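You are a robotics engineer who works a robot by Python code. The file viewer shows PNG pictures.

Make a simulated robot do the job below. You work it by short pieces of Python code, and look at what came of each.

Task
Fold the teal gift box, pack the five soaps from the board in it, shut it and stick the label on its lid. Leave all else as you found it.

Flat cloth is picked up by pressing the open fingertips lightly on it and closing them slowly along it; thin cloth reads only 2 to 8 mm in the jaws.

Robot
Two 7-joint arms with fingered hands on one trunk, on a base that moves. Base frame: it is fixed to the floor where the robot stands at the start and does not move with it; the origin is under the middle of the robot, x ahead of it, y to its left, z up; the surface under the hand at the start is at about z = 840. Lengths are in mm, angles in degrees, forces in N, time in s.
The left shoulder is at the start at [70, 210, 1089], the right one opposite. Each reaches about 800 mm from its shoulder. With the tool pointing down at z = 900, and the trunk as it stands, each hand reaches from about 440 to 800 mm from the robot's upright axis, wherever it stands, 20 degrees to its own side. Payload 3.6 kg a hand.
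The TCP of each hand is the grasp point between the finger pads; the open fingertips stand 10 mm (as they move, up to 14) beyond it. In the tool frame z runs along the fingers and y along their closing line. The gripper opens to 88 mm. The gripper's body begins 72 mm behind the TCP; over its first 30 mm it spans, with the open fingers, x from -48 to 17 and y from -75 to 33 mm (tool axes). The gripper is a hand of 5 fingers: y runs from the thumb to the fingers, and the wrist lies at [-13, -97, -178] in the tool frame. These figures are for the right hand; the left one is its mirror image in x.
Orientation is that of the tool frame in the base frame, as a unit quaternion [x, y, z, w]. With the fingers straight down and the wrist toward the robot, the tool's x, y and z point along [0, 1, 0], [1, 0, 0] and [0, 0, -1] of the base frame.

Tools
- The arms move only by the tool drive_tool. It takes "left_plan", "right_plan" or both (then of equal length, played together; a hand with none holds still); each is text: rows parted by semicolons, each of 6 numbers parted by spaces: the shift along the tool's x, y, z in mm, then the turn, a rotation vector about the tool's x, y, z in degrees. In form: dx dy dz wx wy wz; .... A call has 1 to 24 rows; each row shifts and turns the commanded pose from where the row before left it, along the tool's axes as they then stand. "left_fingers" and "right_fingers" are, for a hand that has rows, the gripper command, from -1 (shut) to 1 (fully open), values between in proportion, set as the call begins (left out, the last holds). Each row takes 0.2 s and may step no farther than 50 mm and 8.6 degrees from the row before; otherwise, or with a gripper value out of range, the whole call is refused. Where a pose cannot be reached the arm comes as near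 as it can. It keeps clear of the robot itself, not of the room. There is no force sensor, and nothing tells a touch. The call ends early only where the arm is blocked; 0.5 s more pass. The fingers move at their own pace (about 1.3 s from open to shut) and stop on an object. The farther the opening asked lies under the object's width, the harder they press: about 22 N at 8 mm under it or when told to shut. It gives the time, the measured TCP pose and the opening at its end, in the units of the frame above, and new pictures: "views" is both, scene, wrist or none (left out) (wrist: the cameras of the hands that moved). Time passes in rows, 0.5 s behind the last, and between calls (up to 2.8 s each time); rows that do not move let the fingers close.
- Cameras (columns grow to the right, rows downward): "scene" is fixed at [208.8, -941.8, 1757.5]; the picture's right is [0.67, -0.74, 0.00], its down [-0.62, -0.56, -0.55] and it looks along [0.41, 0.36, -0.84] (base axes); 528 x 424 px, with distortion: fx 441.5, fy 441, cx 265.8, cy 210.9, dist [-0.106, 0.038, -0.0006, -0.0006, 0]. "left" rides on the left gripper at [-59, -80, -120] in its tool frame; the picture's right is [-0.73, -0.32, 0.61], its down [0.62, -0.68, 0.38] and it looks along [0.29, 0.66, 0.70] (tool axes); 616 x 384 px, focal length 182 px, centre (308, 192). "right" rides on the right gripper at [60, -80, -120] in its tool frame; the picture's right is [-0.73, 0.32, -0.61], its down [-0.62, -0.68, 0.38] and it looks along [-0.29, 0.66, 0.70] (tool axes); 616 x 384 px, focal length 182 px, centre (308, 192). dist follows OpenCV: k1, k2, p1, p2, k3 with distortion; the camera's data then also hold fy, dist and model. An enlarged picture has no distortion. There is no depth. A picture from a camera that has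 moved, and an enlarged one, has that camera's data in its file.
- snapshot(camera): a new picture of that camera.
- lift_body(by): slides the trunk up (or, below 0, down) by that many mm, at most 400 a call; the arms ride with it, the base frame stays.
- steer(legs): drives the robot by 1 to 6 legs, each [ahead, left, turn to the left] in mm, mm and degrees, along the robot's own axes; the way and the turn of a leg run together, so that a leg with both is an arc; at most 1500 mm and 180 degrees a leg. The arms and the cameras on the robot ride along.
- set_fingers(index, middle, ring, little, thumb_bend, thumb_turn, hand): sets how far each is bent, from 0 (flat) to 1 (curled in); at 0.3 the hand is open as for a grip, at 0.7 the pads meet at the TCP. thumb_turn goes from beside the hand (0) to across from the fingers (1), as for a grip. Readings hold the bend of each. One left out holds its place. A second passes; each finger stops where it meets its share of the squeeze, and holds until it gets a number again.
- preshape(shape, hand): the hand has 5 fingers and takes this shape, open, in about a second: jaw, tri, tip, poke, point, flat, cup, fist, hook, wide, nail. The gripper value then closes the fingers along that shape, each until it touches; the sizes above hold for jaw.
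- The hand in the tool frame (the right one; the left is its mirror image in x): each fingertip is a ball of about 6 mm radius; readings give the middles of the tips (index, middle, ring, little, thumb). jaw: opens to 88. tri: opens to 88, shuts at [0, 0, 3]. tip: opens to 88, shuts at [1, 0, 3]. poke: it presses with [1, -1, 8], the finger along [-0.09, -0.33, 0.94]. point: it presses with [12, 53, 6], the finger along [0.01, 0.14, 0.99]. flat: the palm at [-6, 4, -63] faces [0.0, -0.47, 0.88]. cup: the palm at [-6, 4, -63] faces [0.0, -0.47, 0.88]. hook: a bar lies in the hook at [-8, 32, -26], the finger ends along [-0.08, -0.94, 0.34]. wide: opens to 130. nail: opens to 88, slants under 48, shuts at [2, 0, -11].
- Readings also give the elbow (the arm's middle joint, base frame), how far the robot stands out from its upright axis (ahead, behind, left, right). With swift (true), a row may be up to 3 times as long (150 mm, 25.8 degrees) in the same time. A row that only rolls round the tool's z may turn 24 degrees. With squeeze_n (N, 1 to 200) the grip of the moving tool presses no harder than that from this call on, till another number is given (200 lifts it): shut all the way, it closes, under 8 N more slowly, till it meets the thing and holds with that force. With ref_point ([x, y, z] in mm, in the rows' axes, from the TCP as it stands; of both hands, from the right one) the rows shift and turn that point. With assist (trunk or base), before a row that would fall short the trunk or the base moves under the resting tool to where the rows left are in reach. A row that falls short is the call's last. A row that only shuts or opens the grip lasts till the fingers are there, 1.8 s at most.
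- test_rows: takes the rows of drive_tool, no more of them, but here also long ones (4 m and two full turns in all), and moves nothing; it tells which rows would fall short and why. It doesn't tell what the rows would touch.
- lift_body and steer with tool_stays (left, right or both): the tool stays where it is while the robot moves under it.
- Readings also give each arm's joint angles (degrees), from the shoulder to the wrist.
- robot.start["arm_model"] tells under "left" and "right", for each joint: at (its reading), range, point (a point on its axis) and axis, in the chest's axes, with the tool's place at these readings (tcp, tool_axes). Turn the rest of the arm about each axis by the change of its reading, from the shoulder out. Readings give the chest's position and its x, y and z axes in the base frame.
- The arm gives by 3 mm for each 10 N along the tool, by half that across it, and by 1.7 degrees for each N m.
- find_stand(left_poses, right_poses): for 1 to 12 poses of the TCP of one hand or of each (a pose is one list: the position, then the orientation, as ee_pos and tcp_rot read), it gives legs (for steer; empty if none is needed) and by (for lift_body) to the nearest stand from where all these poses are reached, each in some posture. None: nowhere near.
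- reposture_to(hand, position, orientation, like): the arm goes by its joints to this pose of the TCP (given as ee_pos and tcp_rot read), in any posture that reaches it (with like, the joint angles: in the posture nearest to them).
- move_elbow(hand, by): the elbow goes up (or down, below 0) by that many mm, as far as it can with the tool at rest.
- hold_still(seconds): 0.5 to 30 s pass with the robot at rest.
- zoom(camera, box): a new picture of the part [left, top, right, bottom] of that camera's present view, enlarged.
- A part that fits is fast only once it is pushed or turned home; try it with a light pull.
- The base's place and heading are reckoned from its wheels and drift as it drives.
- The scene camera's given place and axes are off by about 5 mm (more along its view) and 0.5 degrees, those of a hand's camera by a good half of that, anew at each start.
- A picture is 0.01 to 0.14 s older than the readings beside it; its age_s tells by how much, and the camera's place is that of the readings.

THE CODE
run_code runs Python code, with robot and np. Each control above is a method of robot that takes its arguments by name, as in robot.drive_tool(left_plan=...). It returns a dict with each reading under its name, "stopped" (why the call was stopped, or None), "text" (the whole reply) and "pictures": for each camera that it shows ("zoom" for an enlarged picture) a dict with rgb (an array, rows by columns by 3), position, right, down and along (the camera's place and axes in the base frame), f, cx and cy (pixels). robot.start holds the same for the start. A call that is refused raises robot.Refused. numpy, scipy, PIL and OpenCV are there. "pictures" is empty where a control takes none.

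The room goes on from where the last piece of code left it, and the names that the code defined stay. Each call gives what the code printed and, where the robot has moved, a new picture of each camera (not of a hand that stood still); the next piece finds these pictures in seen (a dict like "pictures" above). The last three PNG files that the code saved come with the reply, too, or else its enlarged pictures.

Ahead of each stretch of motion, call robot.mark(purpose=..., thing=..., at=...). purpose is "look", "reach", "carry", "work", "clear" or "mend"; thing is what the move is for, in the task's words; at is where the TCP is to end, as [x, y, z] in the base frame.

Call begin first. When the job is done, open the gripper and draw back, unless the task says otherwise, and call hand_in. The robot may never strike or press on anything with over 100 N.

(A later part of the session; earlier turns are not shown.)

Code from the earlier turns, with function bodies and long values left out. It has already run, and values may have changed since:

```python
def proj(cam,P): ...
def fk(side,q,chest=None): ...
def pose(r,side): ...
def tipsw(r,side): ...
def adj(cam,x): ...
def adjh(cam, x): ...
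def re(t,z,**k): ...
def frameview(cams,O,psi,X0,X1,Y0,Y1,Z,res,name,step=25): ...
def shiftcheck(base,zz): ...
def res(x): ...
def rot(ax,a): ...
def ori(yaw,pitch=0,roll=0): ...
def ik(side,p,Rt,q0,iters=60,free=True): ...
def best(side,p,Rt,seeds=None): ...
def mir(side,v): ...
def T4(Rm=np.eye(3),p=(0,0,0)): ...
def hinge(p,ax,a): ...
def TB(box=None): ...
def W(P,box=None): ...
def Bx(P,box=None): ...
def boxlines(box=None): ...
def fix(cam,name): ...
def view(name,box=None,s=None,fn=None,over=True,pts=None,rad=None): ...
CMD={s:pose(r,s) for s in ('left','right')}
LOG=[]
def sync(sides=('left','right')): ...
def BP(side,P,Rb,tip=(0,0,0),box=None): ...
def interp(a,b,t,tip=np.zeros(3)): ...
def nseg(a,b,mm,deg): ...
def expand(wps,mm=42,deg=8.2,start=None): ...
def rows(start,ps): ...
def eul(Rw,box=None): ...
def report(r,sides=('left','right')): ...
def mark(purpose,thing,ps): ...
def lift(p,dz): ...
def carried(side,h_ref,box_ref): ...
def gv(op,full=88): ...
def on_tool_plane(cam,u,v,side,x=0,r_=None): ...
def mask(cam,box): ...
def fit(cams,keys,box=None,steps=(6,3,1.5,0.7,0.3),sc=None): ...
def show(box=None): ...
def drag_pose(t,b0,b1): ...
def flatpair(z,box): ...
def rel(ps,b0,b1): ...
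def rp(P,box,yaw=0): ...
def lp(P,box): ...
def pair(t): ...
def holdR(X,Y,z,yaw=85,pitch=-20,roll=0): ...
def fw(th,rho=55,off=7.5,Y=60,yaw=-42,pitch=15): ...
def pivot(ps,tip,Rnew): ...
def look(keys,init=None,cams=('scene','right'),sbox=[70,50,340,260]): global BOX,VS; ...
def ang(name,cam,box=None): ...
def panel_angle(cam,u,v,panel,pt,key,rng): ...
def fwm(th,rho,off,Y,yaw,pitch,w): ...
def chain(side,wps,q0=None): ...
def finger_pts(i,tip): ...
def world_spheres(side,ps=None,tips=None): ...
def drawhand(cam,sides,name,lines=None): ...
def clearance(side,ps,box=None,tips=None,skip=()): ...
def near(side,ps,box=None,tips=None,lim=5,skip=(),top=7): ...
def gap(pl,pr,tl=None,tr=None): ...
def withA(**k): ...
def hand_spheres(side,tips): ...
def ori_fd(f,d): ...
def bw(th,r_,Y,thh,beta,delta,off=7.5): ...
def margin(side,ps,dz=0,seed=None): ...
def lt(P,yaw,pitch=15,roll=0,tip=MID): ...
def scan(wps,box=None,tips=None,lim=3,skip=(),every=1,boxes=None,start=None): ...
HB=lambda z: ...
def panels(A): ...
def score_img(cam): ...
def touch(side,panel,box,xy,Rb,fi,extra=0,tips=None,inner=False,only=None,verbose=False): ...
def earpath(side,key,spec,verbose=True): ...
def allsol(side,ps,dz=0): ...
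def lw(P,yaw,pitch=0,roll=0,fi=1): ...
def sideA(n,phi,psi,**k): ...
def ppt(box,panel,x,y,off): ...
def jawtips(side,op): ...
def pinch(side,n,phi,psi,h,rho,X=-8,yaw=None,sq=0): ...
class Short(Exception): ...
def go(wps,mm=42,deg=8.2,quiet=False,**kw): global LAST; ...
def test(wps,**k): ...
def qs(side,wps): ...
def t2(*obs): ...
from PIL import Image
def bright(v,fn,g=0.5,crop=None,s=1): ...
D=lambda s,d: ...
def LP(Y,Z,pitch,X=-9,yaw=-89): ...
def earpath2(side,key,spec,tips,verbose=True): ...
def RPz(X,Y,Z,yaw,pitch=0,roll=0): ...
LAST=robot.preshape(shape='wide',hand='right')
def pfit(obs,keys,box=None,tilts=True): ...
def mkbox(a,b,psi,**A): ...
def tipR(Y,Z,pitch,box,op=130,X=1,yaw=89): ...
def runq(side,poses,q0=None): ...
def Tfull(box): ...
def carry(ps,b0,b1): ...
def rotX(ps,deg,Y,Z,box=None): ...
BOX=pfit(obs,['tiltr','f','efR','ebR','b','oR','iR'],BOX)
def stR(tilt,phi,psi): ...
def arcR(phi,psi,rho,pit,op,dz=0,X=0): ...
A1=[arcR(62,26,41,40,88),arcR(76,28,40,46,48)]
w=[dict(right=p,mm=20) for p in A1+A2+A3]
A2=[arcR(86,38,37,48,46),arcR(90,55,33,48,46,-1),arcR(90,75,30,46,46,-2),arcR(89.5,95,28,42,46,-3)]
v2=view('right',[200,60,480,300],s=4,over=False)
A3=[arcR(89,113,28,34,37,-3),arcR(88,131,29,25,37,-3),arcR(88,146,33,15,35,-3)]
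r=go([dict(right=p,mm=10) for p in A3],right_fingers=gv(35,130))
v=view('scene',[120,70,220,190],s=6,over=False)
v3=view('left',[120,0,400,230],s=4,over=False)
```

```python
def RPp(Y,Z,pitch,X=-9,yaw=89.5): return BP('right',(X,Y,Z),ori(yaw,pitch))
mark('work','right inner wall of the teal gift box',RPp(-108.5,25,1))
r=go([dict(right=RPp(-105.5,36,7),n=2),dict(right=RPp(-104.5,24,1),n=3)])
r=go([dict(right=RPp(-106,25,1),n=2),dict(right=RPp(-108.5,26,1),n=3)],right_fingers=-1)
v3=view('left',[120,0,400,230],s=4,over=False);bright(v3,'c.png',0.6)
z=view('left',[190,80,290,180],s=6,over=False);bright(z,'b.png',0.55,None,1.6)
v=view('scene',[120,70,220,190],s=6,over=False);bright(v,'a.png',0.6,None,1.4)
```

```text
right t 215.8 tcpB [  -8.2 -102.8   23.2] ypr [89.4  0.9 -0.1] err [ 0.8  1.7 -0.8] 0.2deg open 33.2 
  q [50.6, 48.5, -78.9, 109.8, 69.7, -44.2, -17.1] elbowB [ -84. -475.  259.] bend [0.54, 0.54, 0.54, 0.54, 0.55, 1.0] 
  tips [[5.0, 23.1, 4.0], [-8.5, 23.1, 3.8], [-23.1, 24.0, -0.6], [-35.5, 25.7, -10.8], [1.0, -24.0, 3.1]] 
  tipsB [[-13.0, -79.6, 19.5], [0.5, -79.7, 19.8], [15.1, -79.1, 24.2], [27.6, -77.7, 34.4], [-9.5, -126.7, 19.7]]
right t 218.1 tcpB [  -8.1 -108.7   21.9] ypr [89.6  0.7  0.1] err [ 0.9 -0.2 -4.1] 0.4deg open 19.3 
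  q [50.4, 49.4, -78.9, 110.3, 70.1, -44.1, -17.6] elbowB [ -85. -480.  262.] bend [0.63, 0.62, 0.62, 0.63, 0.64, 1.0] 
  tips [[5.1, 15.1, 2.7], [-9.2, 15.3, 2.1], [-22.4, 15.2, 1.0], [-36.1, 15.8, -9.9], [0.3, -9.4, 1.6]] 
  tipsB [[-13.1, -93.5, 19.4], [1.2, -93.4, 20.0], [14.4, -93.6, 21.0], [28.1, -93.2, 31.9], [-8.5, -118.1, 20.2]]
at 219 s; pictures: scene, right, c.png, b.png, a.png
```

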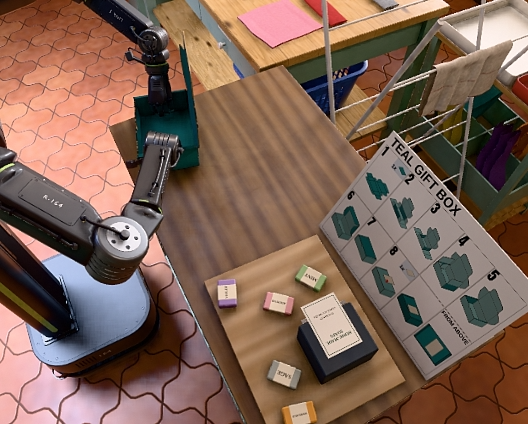

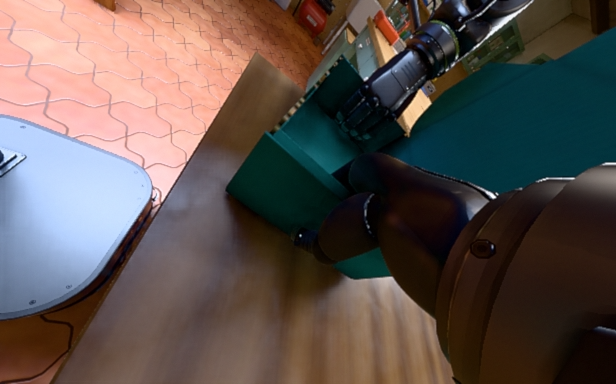

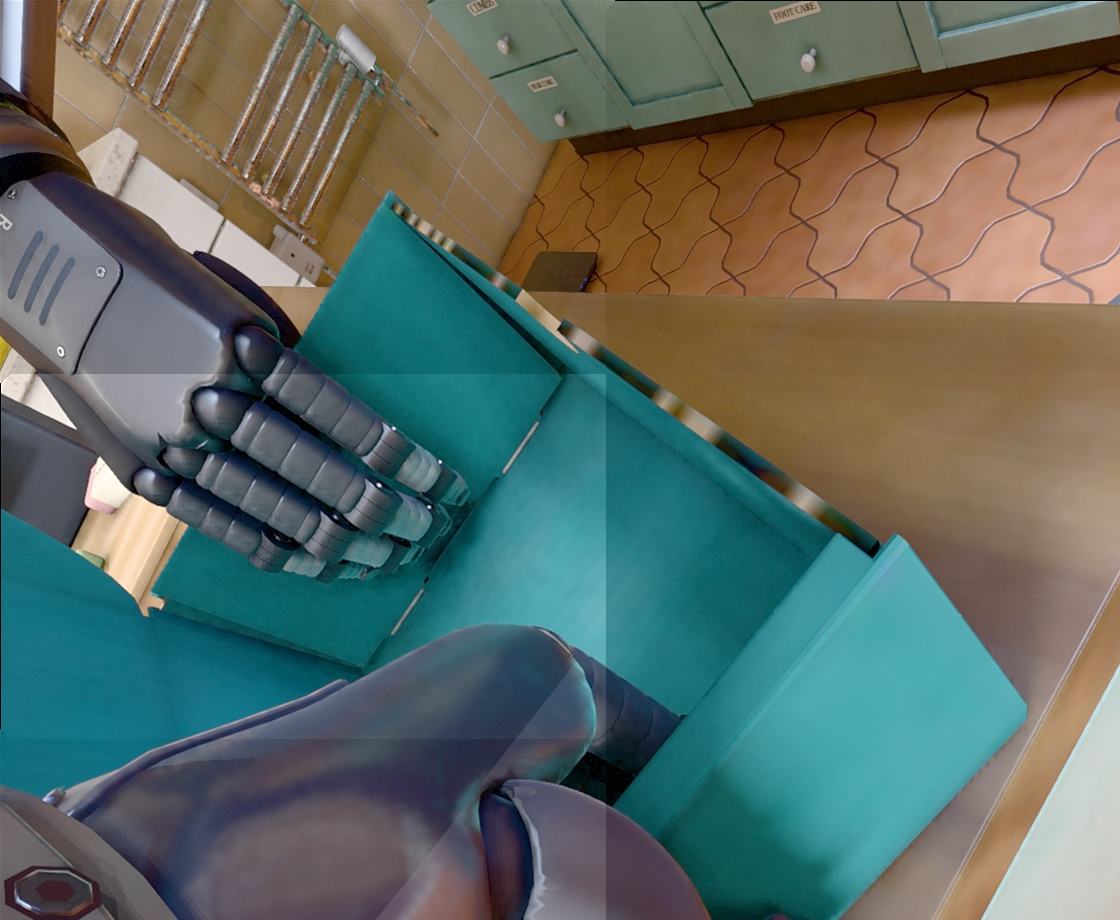

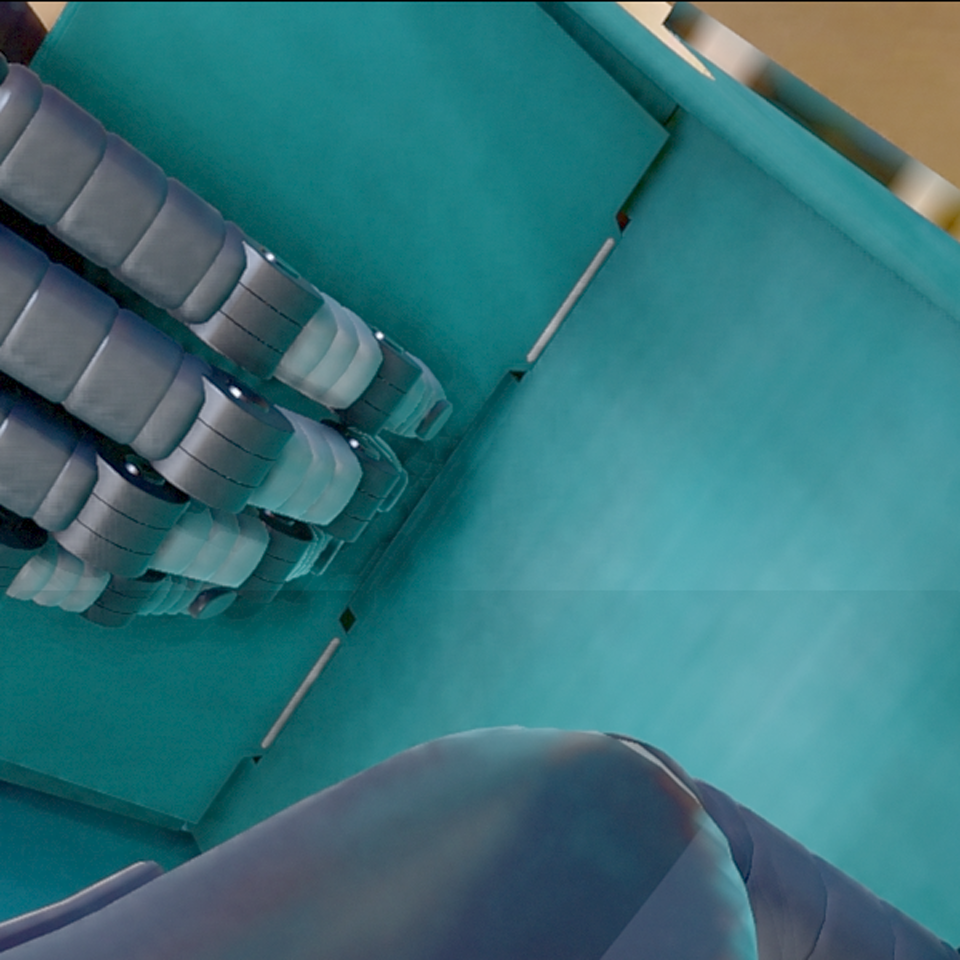

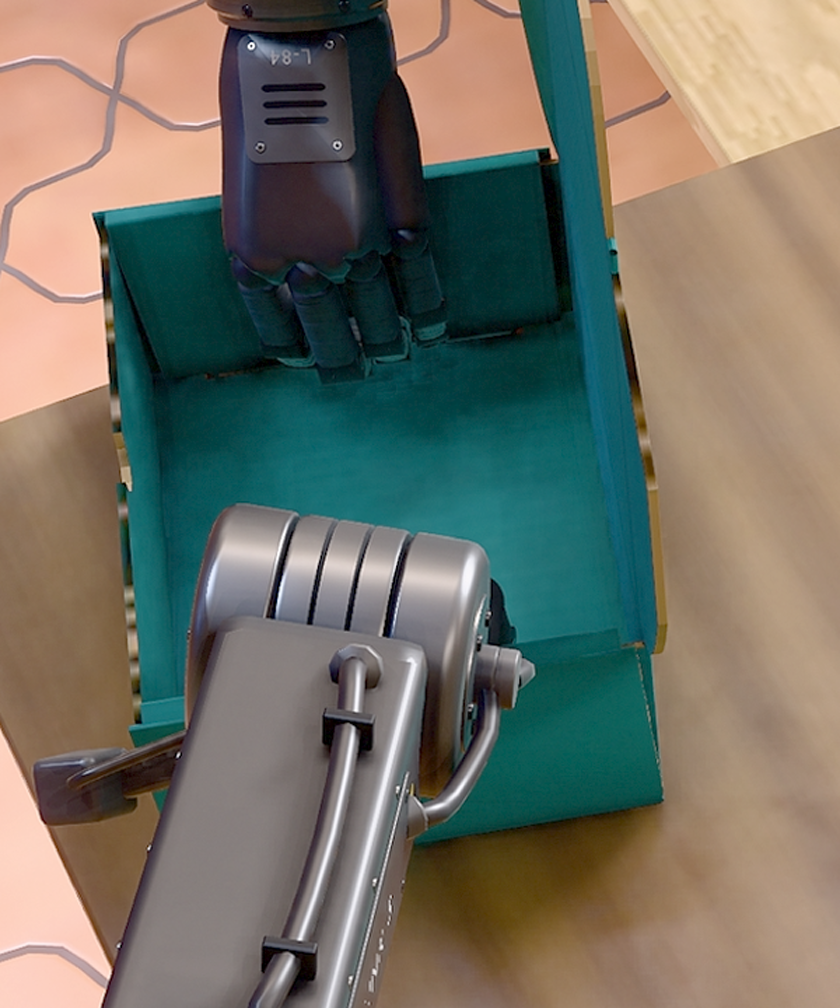

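```python
r=go([dict(right=RPp(-113,27,0),n=3),dict(right=RPp(-113,27,0),n=2)])
report(r,['left'])
z=view('left',[190,80,290,180],s=6,over=False);bright(z,'b.png',0.55,None,1.6)
z=view('right',[210,110,350,250],s=6,over=False);bright(z,'c.png',0.55,None,1.2)
```

```text
right t 220.1 tcpB [  -8.2 -112.7   22.9] ypr [89.6  0.   0.4] err [ 0.8  0.3 -4.1] 0.4deg open 11.4 
  q [50.6, 49.7, -79.0, 110.4, 70.4, -44.7, -17.6] elbowB [ -87. -482.  263.] bend [0.67, 0.66, 0.66, 0.66, 0.67, 1.0] 
  tips [[6.8, 11.1, 1.9], [-8.6, 10.8, 1.7], [-23.4, 11.6, 0.2], [-34.7, 12.2, -9.5], [1.9, -6.0, 0.8]] 
  tipsB [[-14.9, -101.6, 21.0], [0.5, -102.0, 21.1], [15.3, -101.3, 22.6], [26.6, -100.8, 32.2], [-10.2, -118.7, 22.1]]
left t 220.1 tcpB [-10.  108.8  16.1] ypr [-99.7 -11.    0.4] err [-3.   2.3  2.4] 0.4deg open 9.2 
  q [85.4, 31.4, -119.0, 82.7, -59.6, 50.0, 97.9] elbowB [-210.  289.  363.] bend [0.7, 0.72, 0.71, 0.68, 0.67, 1.0] 
  tips [[-4.6, 8.5, 2.1], [8.3, 6.0, -0.8], [21.6, 3.7, 0.0], [35.7, 10.8, -11.2], [-0.5, -10.6, 2.0]] 
  tipsB [[-15.9, 101.8, 12.4], [-2.9, 101.5, 15.8], [10.7, 101.6, 15.5], [23.0, 90.3, 25.3], [-8.7, 119.5, 16.2]]
at 220 s; pictures: scene, right, b.png, c.png
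```

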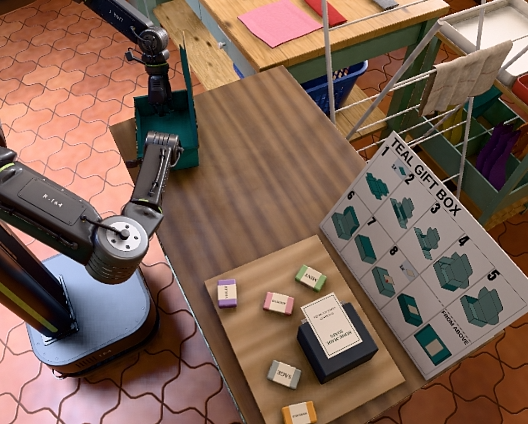

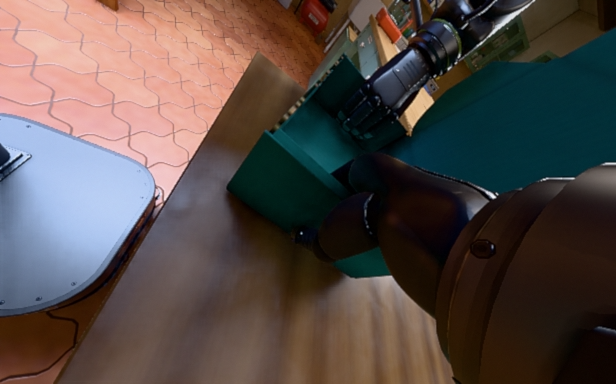

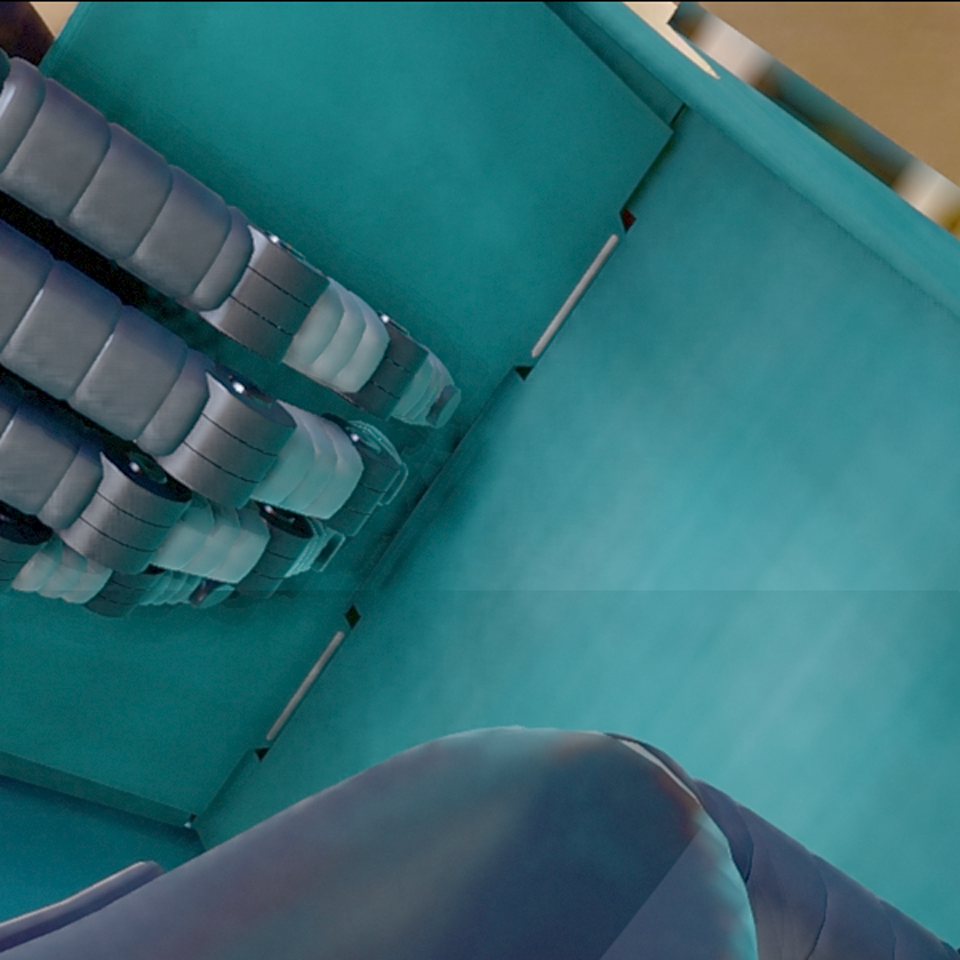

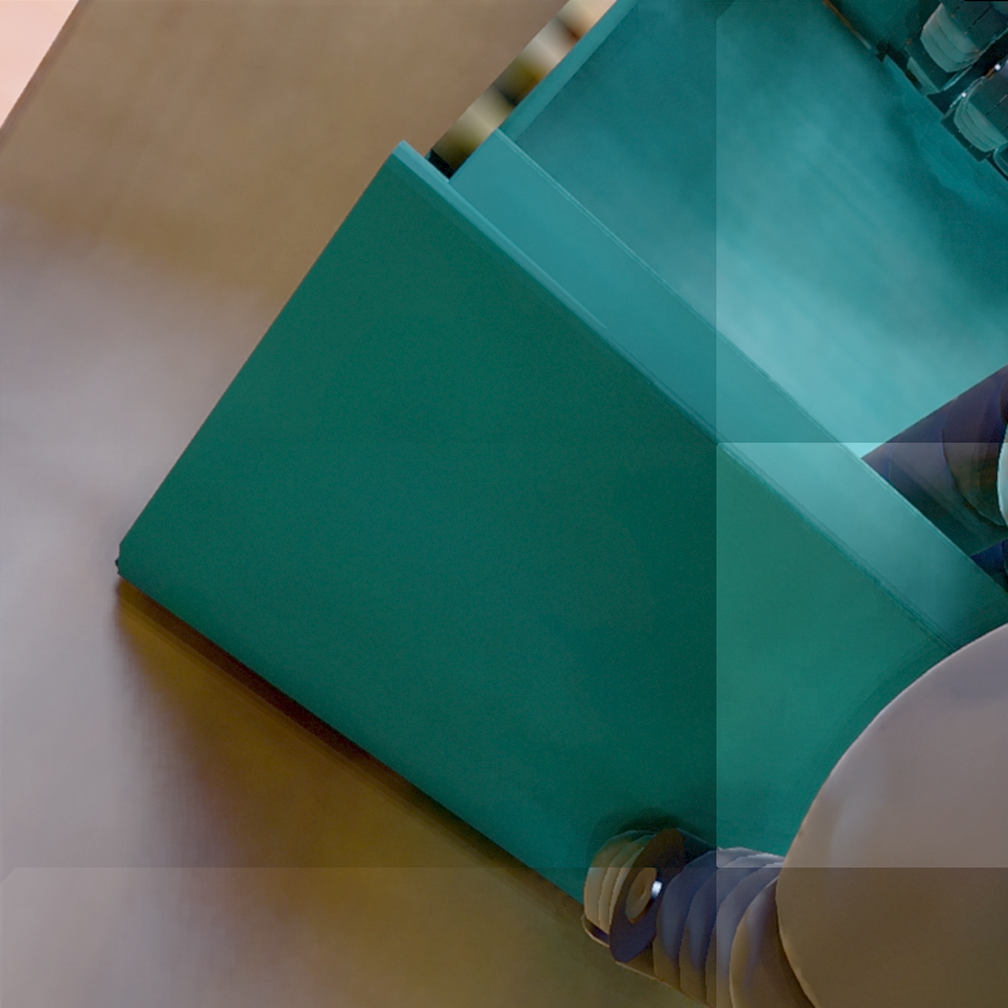

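```python
mark('work','right inner wall of the teal gift box (press top down)',RPp(-112.5,15,2))
r=go([dict(right=RPp(-112.5,15,2),n=3),dict(right=RPp(-112.5,15,2),n=1)])
z=view('left',[190,80,290,180],s=6,over=False);bright(z,'b.png',0.55,None,1.6)
z=view('right',[210,60,380,250],s=5,over=False);bright(z,'c.png',0.55,None,1.1)
```

```text
right t 221.3 tcpB [  -7.9 -112.9   19.9] ypr [89.4  1.8 -0.4] err [ 1.1 -0.4  4.9] 0.4deg open 11.5 
  q [49.3, 50.1, -78.7, 109.8, 70.6, -42.1, -19.3] elbowB [ -90. -486.  260.] bend [0.68, 0.67, 0.66, 0.67, 0.67, 1.0] 
  tips [[4.5, 10.6, 2.2], [-8.6, 10.8, 1.7], [-23.2, 11.2, -1.2], [-34.7, 10.5, -10.5], [0.8, -5.8, 0.7]] 
  tipsB [[-12.3, -102.2, 18.0], [0.8, -102.2, 18.6], [15.4, -102.0, 21.6], [26.8, -103.2, 30.9], [-8.8, -118.7, 19.0]]
at 221 s; pictures: scene, right, b.png, c.png
```

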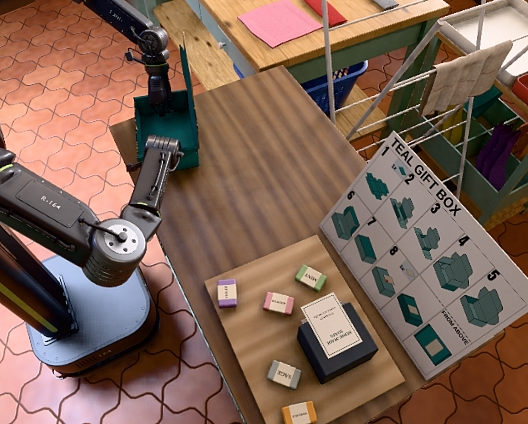

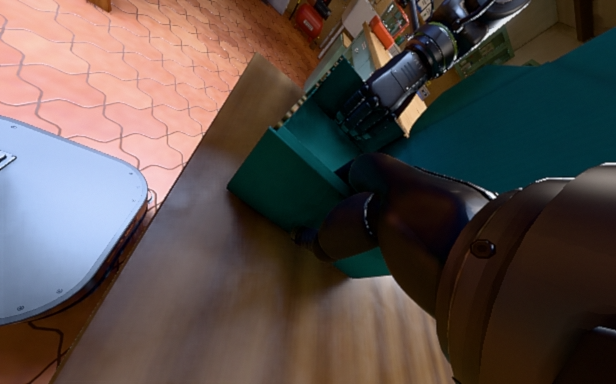

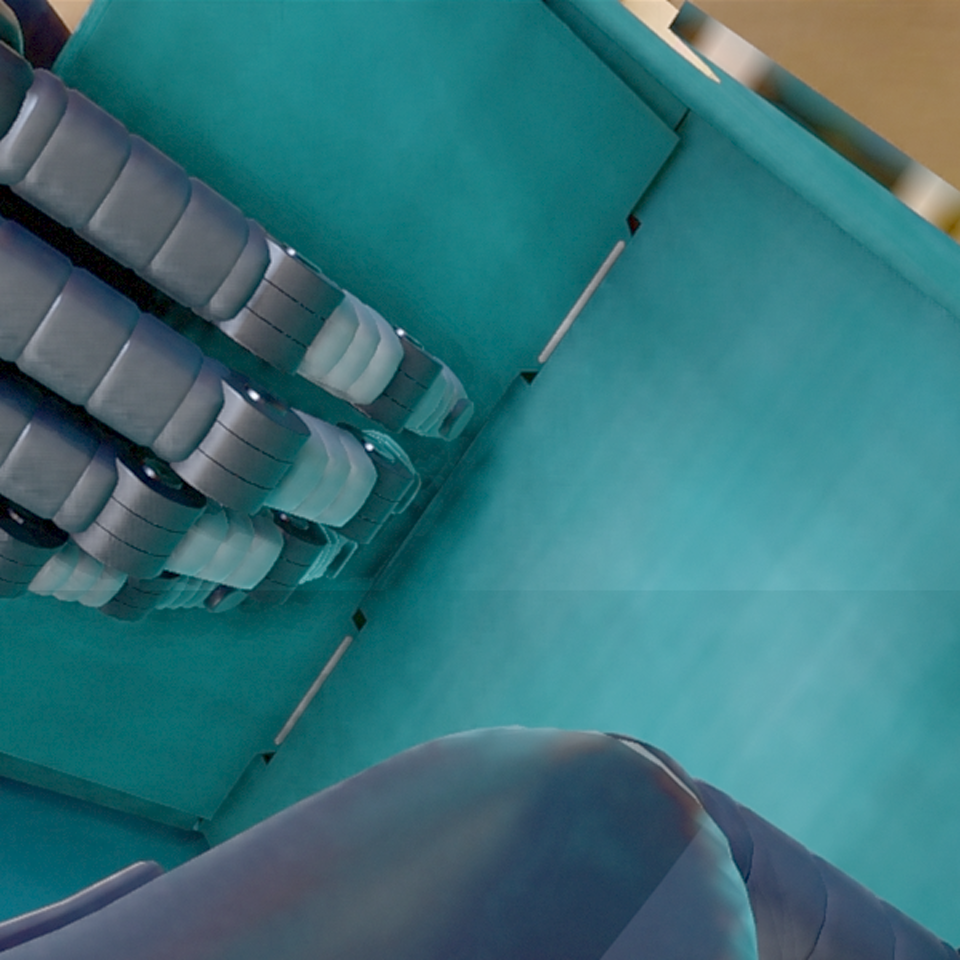

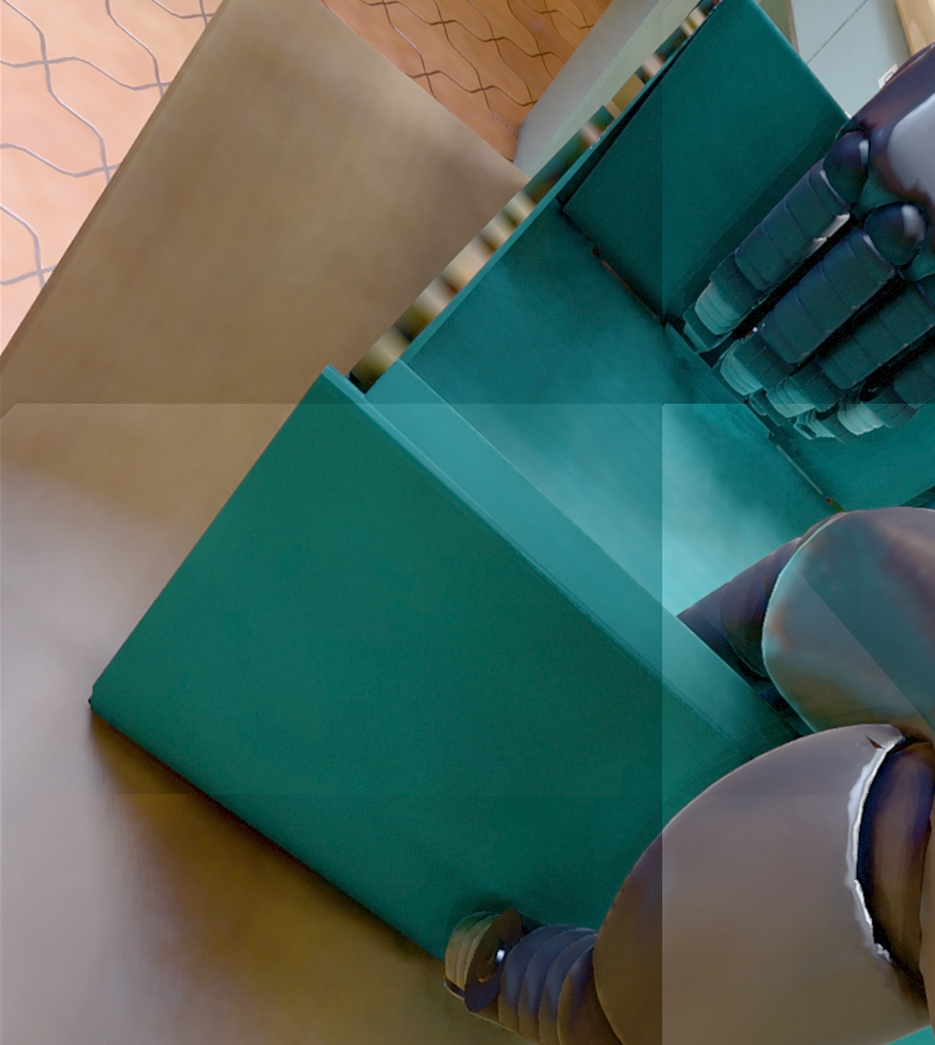

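```python
cl=robot.snapshot(camera='left');print({k:cl[k] for k in ('t','right_opening','left_opening') if k in cl})
def zoomP(cam,P,half=14,s=6):
    c=view(cam,s=1);u,v_=proj(c,P)[0];u=int(round(u));v_=int(round(v_))
    return view(cam,[u-half,v_-half,u+half,v_+half],s=s,over=False)
def zraw(cam,P,hw=26,hh=16):
    c=view(cam,s=1);u,v_=proj(c,P)[0];u=int(round(u));v_=int(round(v_))
    z=robot.zoom(camera=cam,box=[u-hw,v_-hh,u+hw,v_+hh])['pictures']['zoom'];return z
ims=[]
for cam,sy in (('left',-1),('right',1)):
    row=[]
    for X in (-39,39):
        z=zraw(cam,W((X,sy*104,4)),32,20);row.append((255*(z['rgb']/255.)**0.5).astype(np.uint8))
    ims.append(np.hstack(row))
Image.fromarray(np.vstack(ims)).save('a.png')
```

```text
{}
at 221 s; pictures: a.png
```

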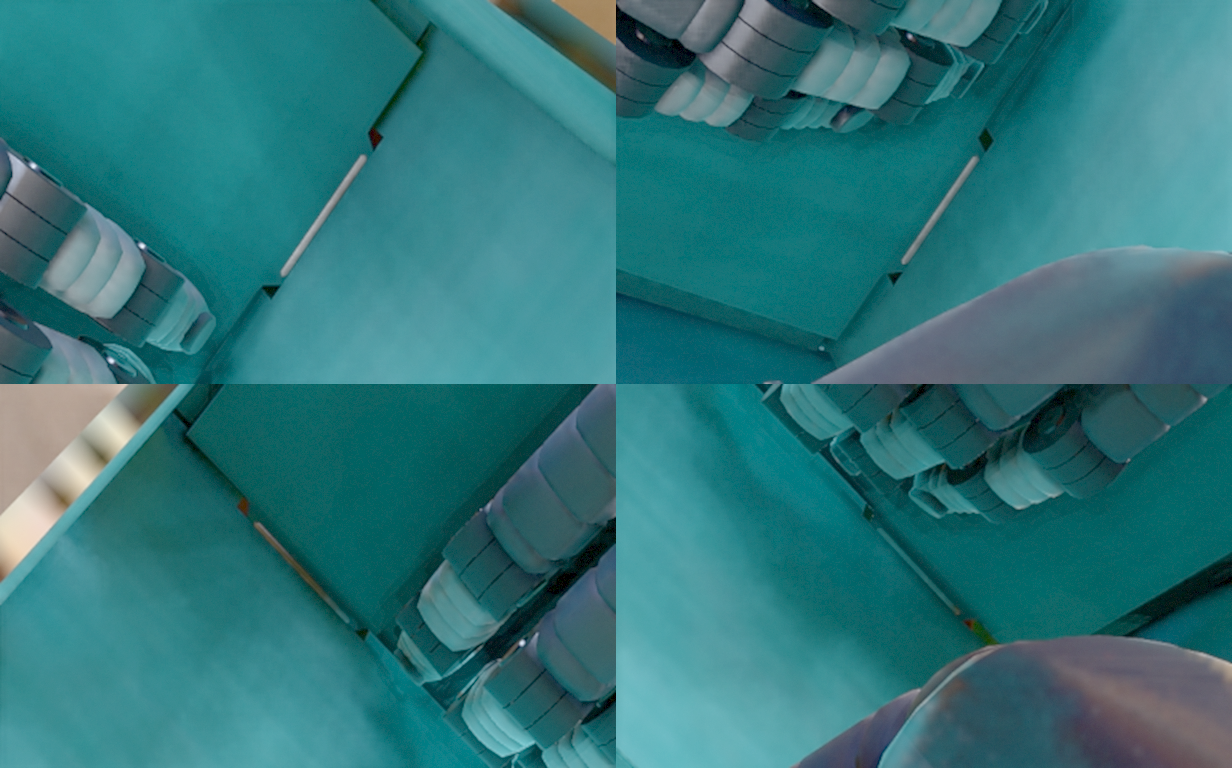

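```python
p=D('left',(0,0,8))
mark('clear','left inner wall of the teal gift box',p)
r=go([dict(left=D('left',(0,0,2)),n=2),dict(left=p,n=2)],left_fingers=gv(50,130))
def tabs(fn='a.png',cams=(('left',-1),('right',1))):
    ims=[]
    for cam,sy in cams:
        row=[]
        for X in (-39,39):
            try: z=zraw(cam,W((X,sy*104,4)),32,20);row.append((255*(z['rgb']/255.)**0.5).astype(np.uint8))
            except Exception as e: print(cam,X,e);row.append(np.zeros((384,616,3),np.uint8))
        ims.append(np.hstack(row))
    Image.fromarray(np.vstack(ims)).save(fn)
tabs()
v=view('scene',[125,85,200,135],s=6,over=False);bright(v,'b.png',0.5,None,2.2)
```

```text
left t 223.3 tcpB [ -8.6 108.5  23.5] ypr [-99.7 -11.2   0.5] err [-1.6  1.9  1.8] 0.2deg open 49.3 
  q [86.2, 31.4, -119.0, 83.2, -59.6, 50.5, 98.6] elbowB [-209.  289.  365.] bend [0.47, 0.48, 0.47, 0.48, 0.49, 1.0] 
  tips [[-5.3, 30.6, 3.1], [9.6, 31.6, 3.8], [22.7, 30.3, 0.2], [34.9, 33.6, -10.6], [-0.1, -32.8, 2.1]] 
  tipsB [[-18.8, 80.4, 14.5], [-4.2, 77.0, 13.7], [8.8, 75.4, 17.6], [19.8, 68.1, 27.7], [-3.3, 140.6, 27.8]]
at 223 s; pictures: scene, left, a.png, b.png
```

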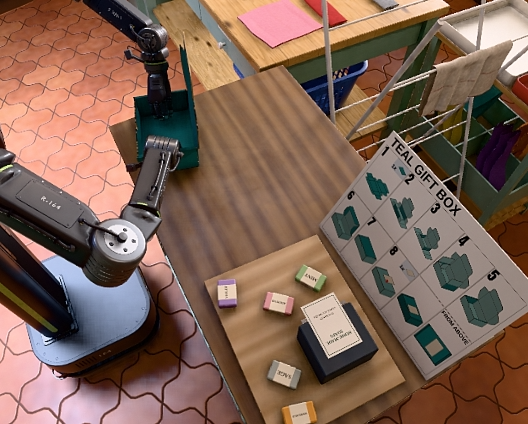

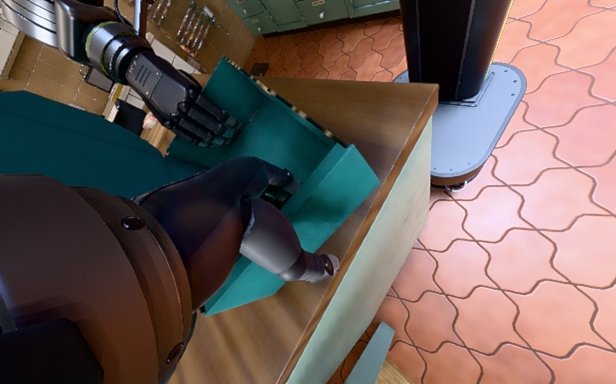

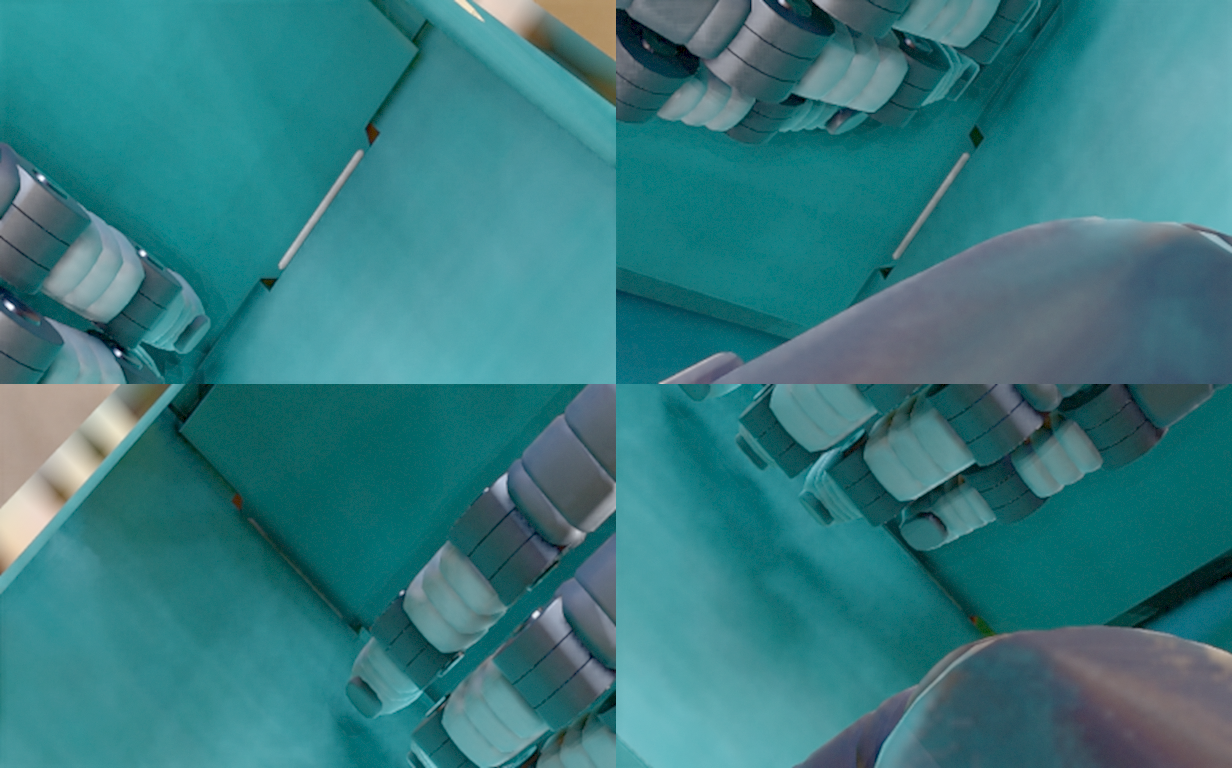

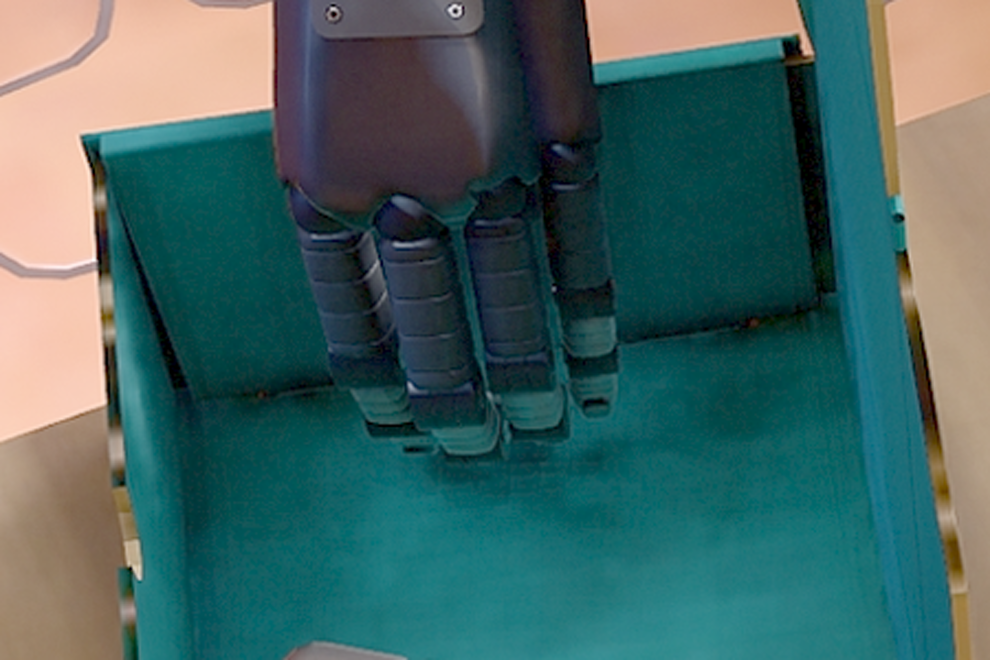

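```python
ims=[]
for cam,sy in (('left',1),('right',-1)):
    row=[]
    for P in ((-72,sy*108,70),):
        z=zraw(cam,W(P),28,18);row.append((255*(z['rgb']/255.)**0.5).astype(np.uint8))
    z=zraw('right' if cam=='left' else 'left',W((-70,sy*106,66)),28,18);row.append((255*(z['rgb']/255.)**0.5).astype(np.uint8))
    ims.append(np.hstack(row))
Image.fromarray(np.vstack(ims)).save('a.png')
z=zraw('left',W((70,-106,66)),28,18);Image.fromarray((255*(z['rgb']/255.)**0.5).astype(np.uint8)).save('b.png')
v=view('scene',[170,135,210,175],s=6,over=False);bright(v,'c.png',0.5,None,3)
```

```text
at 223 s; pictures: a.png, b.png, c.png
```

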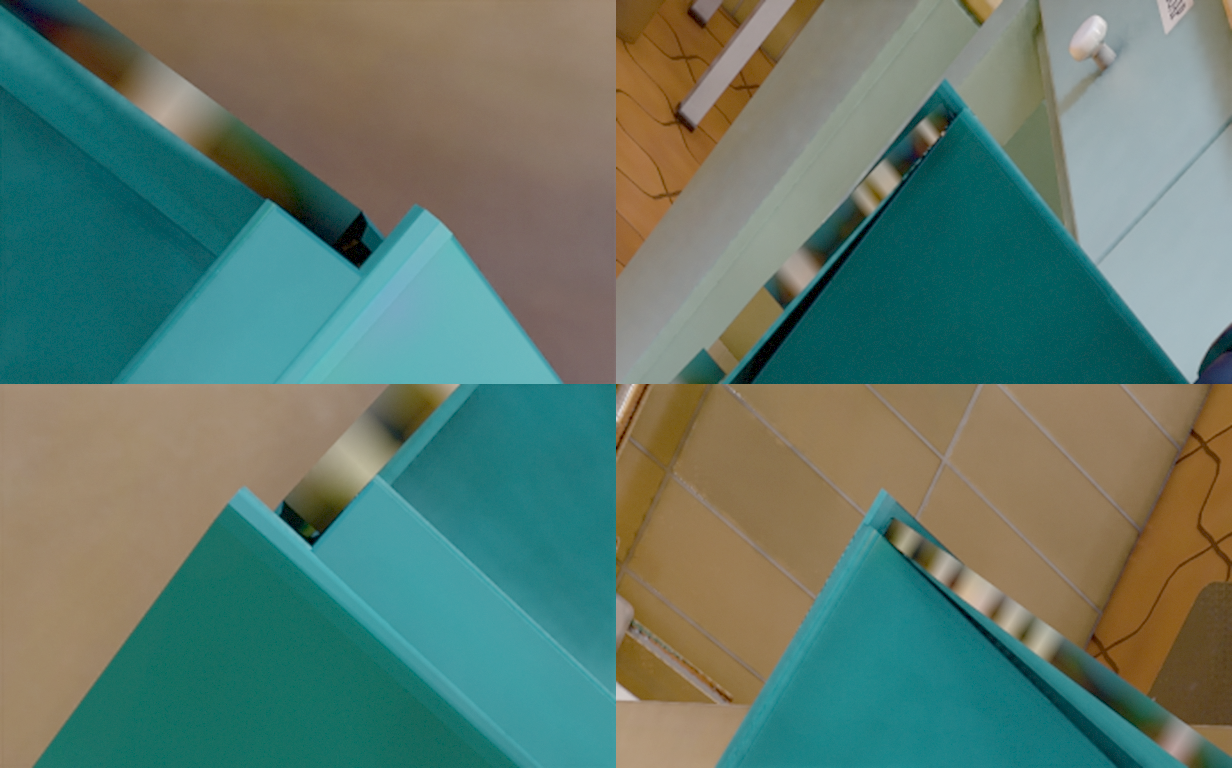

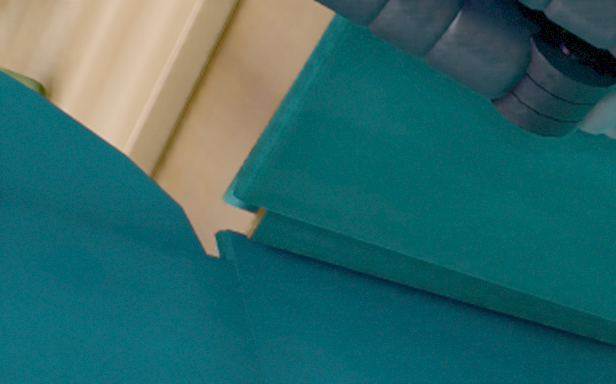

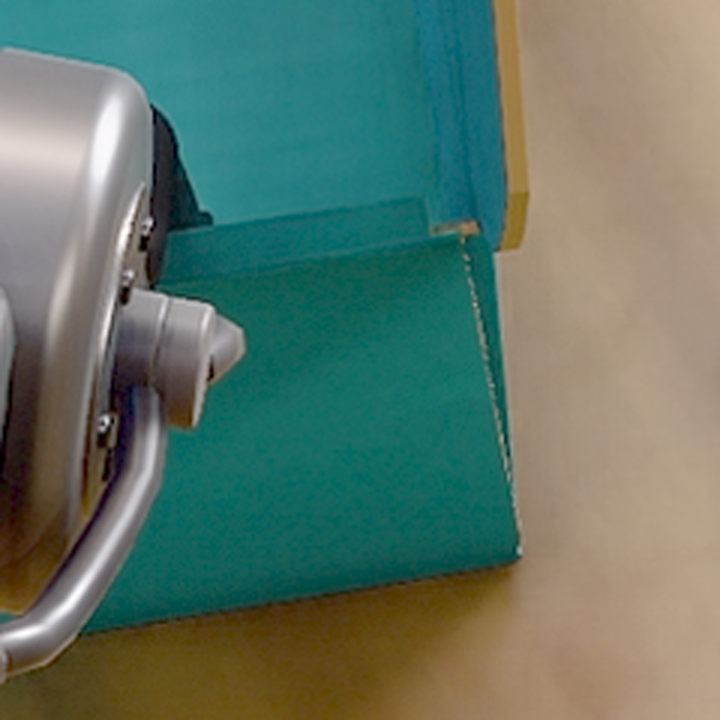

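```python
p=lift(rotX(CMD['right'],-12,-118,15),-1.5)
print(Bx(p[0]),eul(p[1]),near('right',p,withA(oR=90,sR=90,iR=90),None,lim=10),gap(CMD['left'],p))
mark('work','right inner wall of the teal gift box (seat the tabs)',p)
r=go([dict(right=p,n=3),dict(right=p,n=1)])
tabs(cams=(('left',-1),))
```

```text
[  -9.   -112.62   12.36] [ 89.51 -10.    -0.1 ] indextip/efR -6, palm/sR -5, indextip/iR -5, middletip/iR -4, palm/iR -4, ringtip/iR -2, middletip/efR -2 (106, 'middle1', 'middle1')
right t 224.5 tcpB [  -9.  -109.8   17.2] ypr [89.6 -9.6 -0.2] err [0.  2.8 4.8] 0.4deg open 12.0 
  q [53.8, 44.4, -80.9, 108.4, 65.5, -55.4, -11.3] elbowB [ -70. -454.  260.] bend [0.7, 0.69, 0.67, 0.69, 0.67, 1.0] 
  tips [[3.6, 10.0, 1.1], [-9.2, 9.9, 1.2], [-22.9, 11.0, -0.9], [-36.5, 9.3, -10.9], [0.0, -6.9, 1.1]] 
  tipsB [[-12.5, -100.1, 14.4], [0.3, -100.3, 14.4], [14.0, -99.0, 16.3], [27.6, -99.1, 26.5], [-9.0, -116.8, 17.3]]
at 224 s; pictures: scene, right, a.png
```

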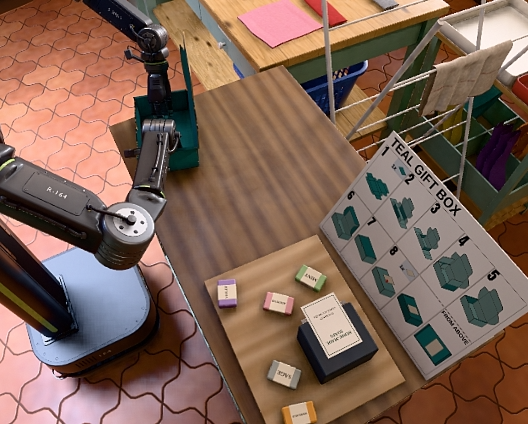

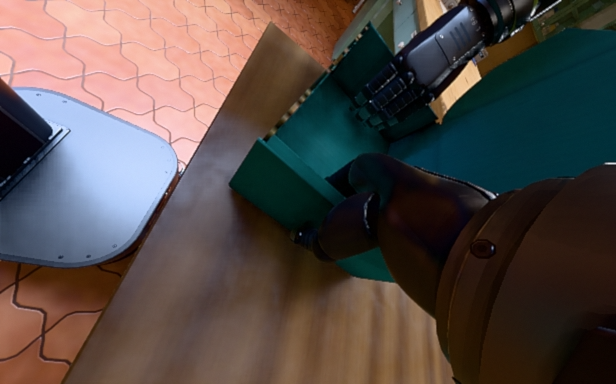

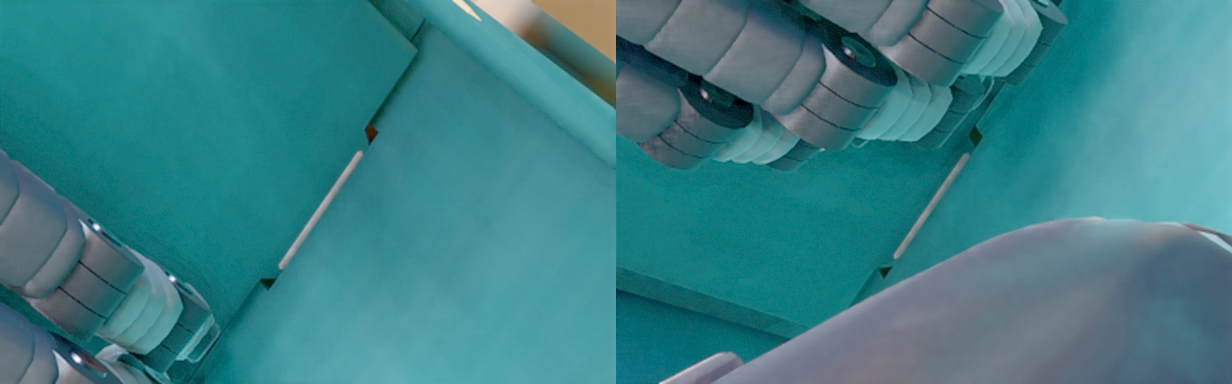

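```python
print(LAST['text'])
print([ (r_['t'],[l for l in r_['text'].split('\n') if 'squeez' in l.lower()]) for r_ in LOG if 'squeez' in r_['text'].lower()])
```

```text
t: 224.5
left_ee_pos: [708.9, -93.9, 863.3]
left_tcp_rot: [0.916, -0.39, 0.042, -0.088]
left_opening: 49.3
left_shape: wide
left_bend: [0.47, 0.48, 0.47, 0.48, 0.49, 1.0]
left_fingertips: [[-5.3, 30.6, 3.1], [9.6, 31.6, 3.8], [22.7, 30.3, 0.2], [34.9, 33.6, -10.6], [-0.1, -32.8, 2.1]]
left_joint angles: [86.2, 31.4, -119.0, 83.1, -59.6, 50.5, 98.5]
left_elbow: [654.8, 170.1, 1204.5]
right_ee_pos: [578.8, -269.7, 857.0]
right_tcp_rot: [0.315, 0.945, -0.08, -0.025]
right_opening: 12.0
right_shape: wide
right_bend: [0.7, 0.69, 0.67, 0.69, 0.67, 1.0]
right_fingertips: [[3.6, 10.0, 1.1], [-9.2, 9.9, 1.2], [-22.9, 11.0, -0.9], [-36.5, 9.3, -10.9], [0.0, -6.9, 1.1]]
right_joint angles: [53.8, 44.4, -80.9, 108.4, 65.5, -55.4, -11.3]
right_elbow: [325.1, -509.8, 1099.9]
right joints allow a turn about the tool's z of: [60.0, -120.0]
trunk travel left (down, up): [-775.0, 165.0]
robot x, y, heading: [213.2, -36.4, -20.2]
stands out: [575.0, 267.0, 426.0, 472.0]
chest position: [214.3, -40.0, 1239.7]
chest axes: [[0.9388, -0.3446, -0.0003], [0.3446, 0.9388, 0.0003], [0.0002, -0.0004, 1.0]]
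[]
at 224 s; pictures: none, as the robot has not moved
```

```python
p=RPp(-111.5,23,-1)
mark('work','right inner wall of the teal gift box (seat the tabs)',p)
r=go([dict(right=RPp(-111,20,-9),n=2),dict(right=p,n=3),dict(right=p,n=2)],right_fingers=-1,squeeze_n=200)
tabs(cams=(('left',-1),))
```

```text
right t 226.1 tcpB [  -8.  -110.6   19.5] ypr [89.4 -1.3 -0.1] err [ 1.   0.9 -3.5] 0.3deg open 10.1 
  q [51.6, 48.8, -80.3, 110.0, 68.8, -45.5, -15.9] elbowB [ -83. -476.  265.] bend [0.66, 0.66, 0.67, 0.69, 0.68, 1.0] 
  tips [[4.3, 11.7, 3.3], [-9.1, 9.9, 1.9], [-23.9, 11.0, 0.5], [-36.5, 9.3, -10.9], [1.1, -5.6, 1.0]] 
  tipsB [[-12.2, -99.0, 15.9], [1.2, -100.9, 17.4], [16.0, -99.9, 18.8], [28.6, -101.5, 30.2], [-9.2, -116.2, 18.6]]
at 226 s; pictures: scene, right, a.png
```

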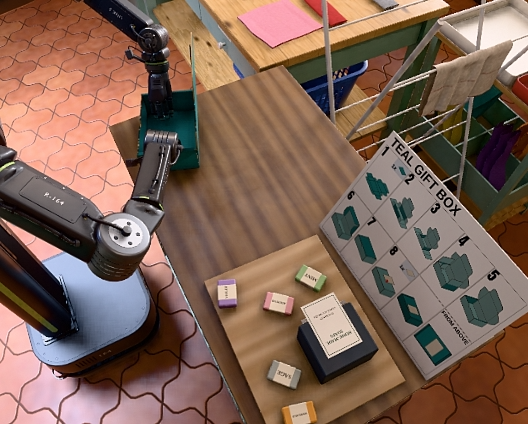

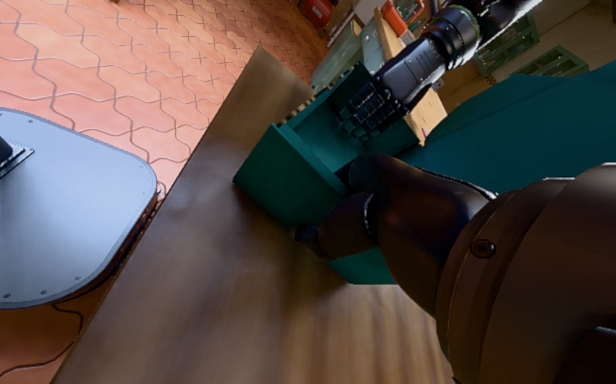

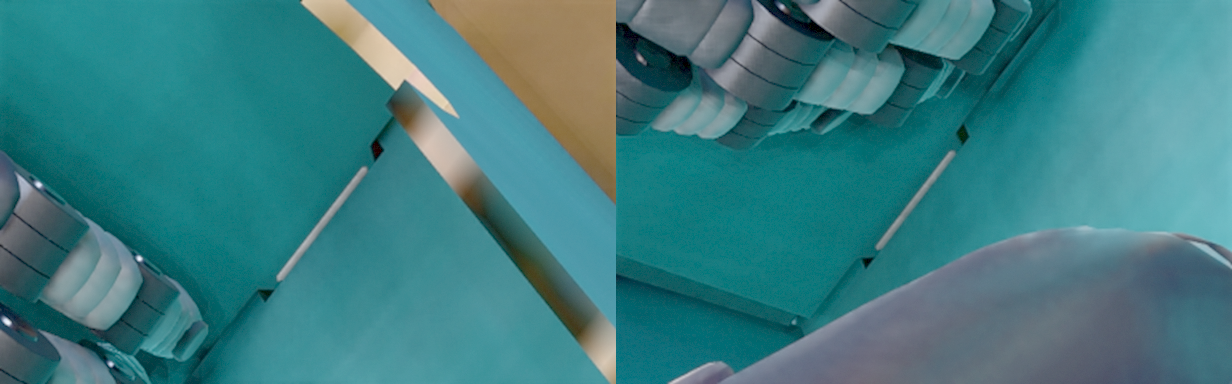

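```python
BOX['A'].update(oR=90,sR=90,iR=90,efR=90,ebR=90)
v=view('scene',[120,20,220,190],s=6,over=False);bright(v,'a.png',0.6)
v2=view('right',[200,40,480,300],s=4,over=False);bright(v2,'b.png',0.6)
v3=view('left',[120,20,420,330],s=3.3,over=False);bright(v3,'c.png',0.6)
```

```text
at 226 s; pictures: a.png, b.png, c.png
```

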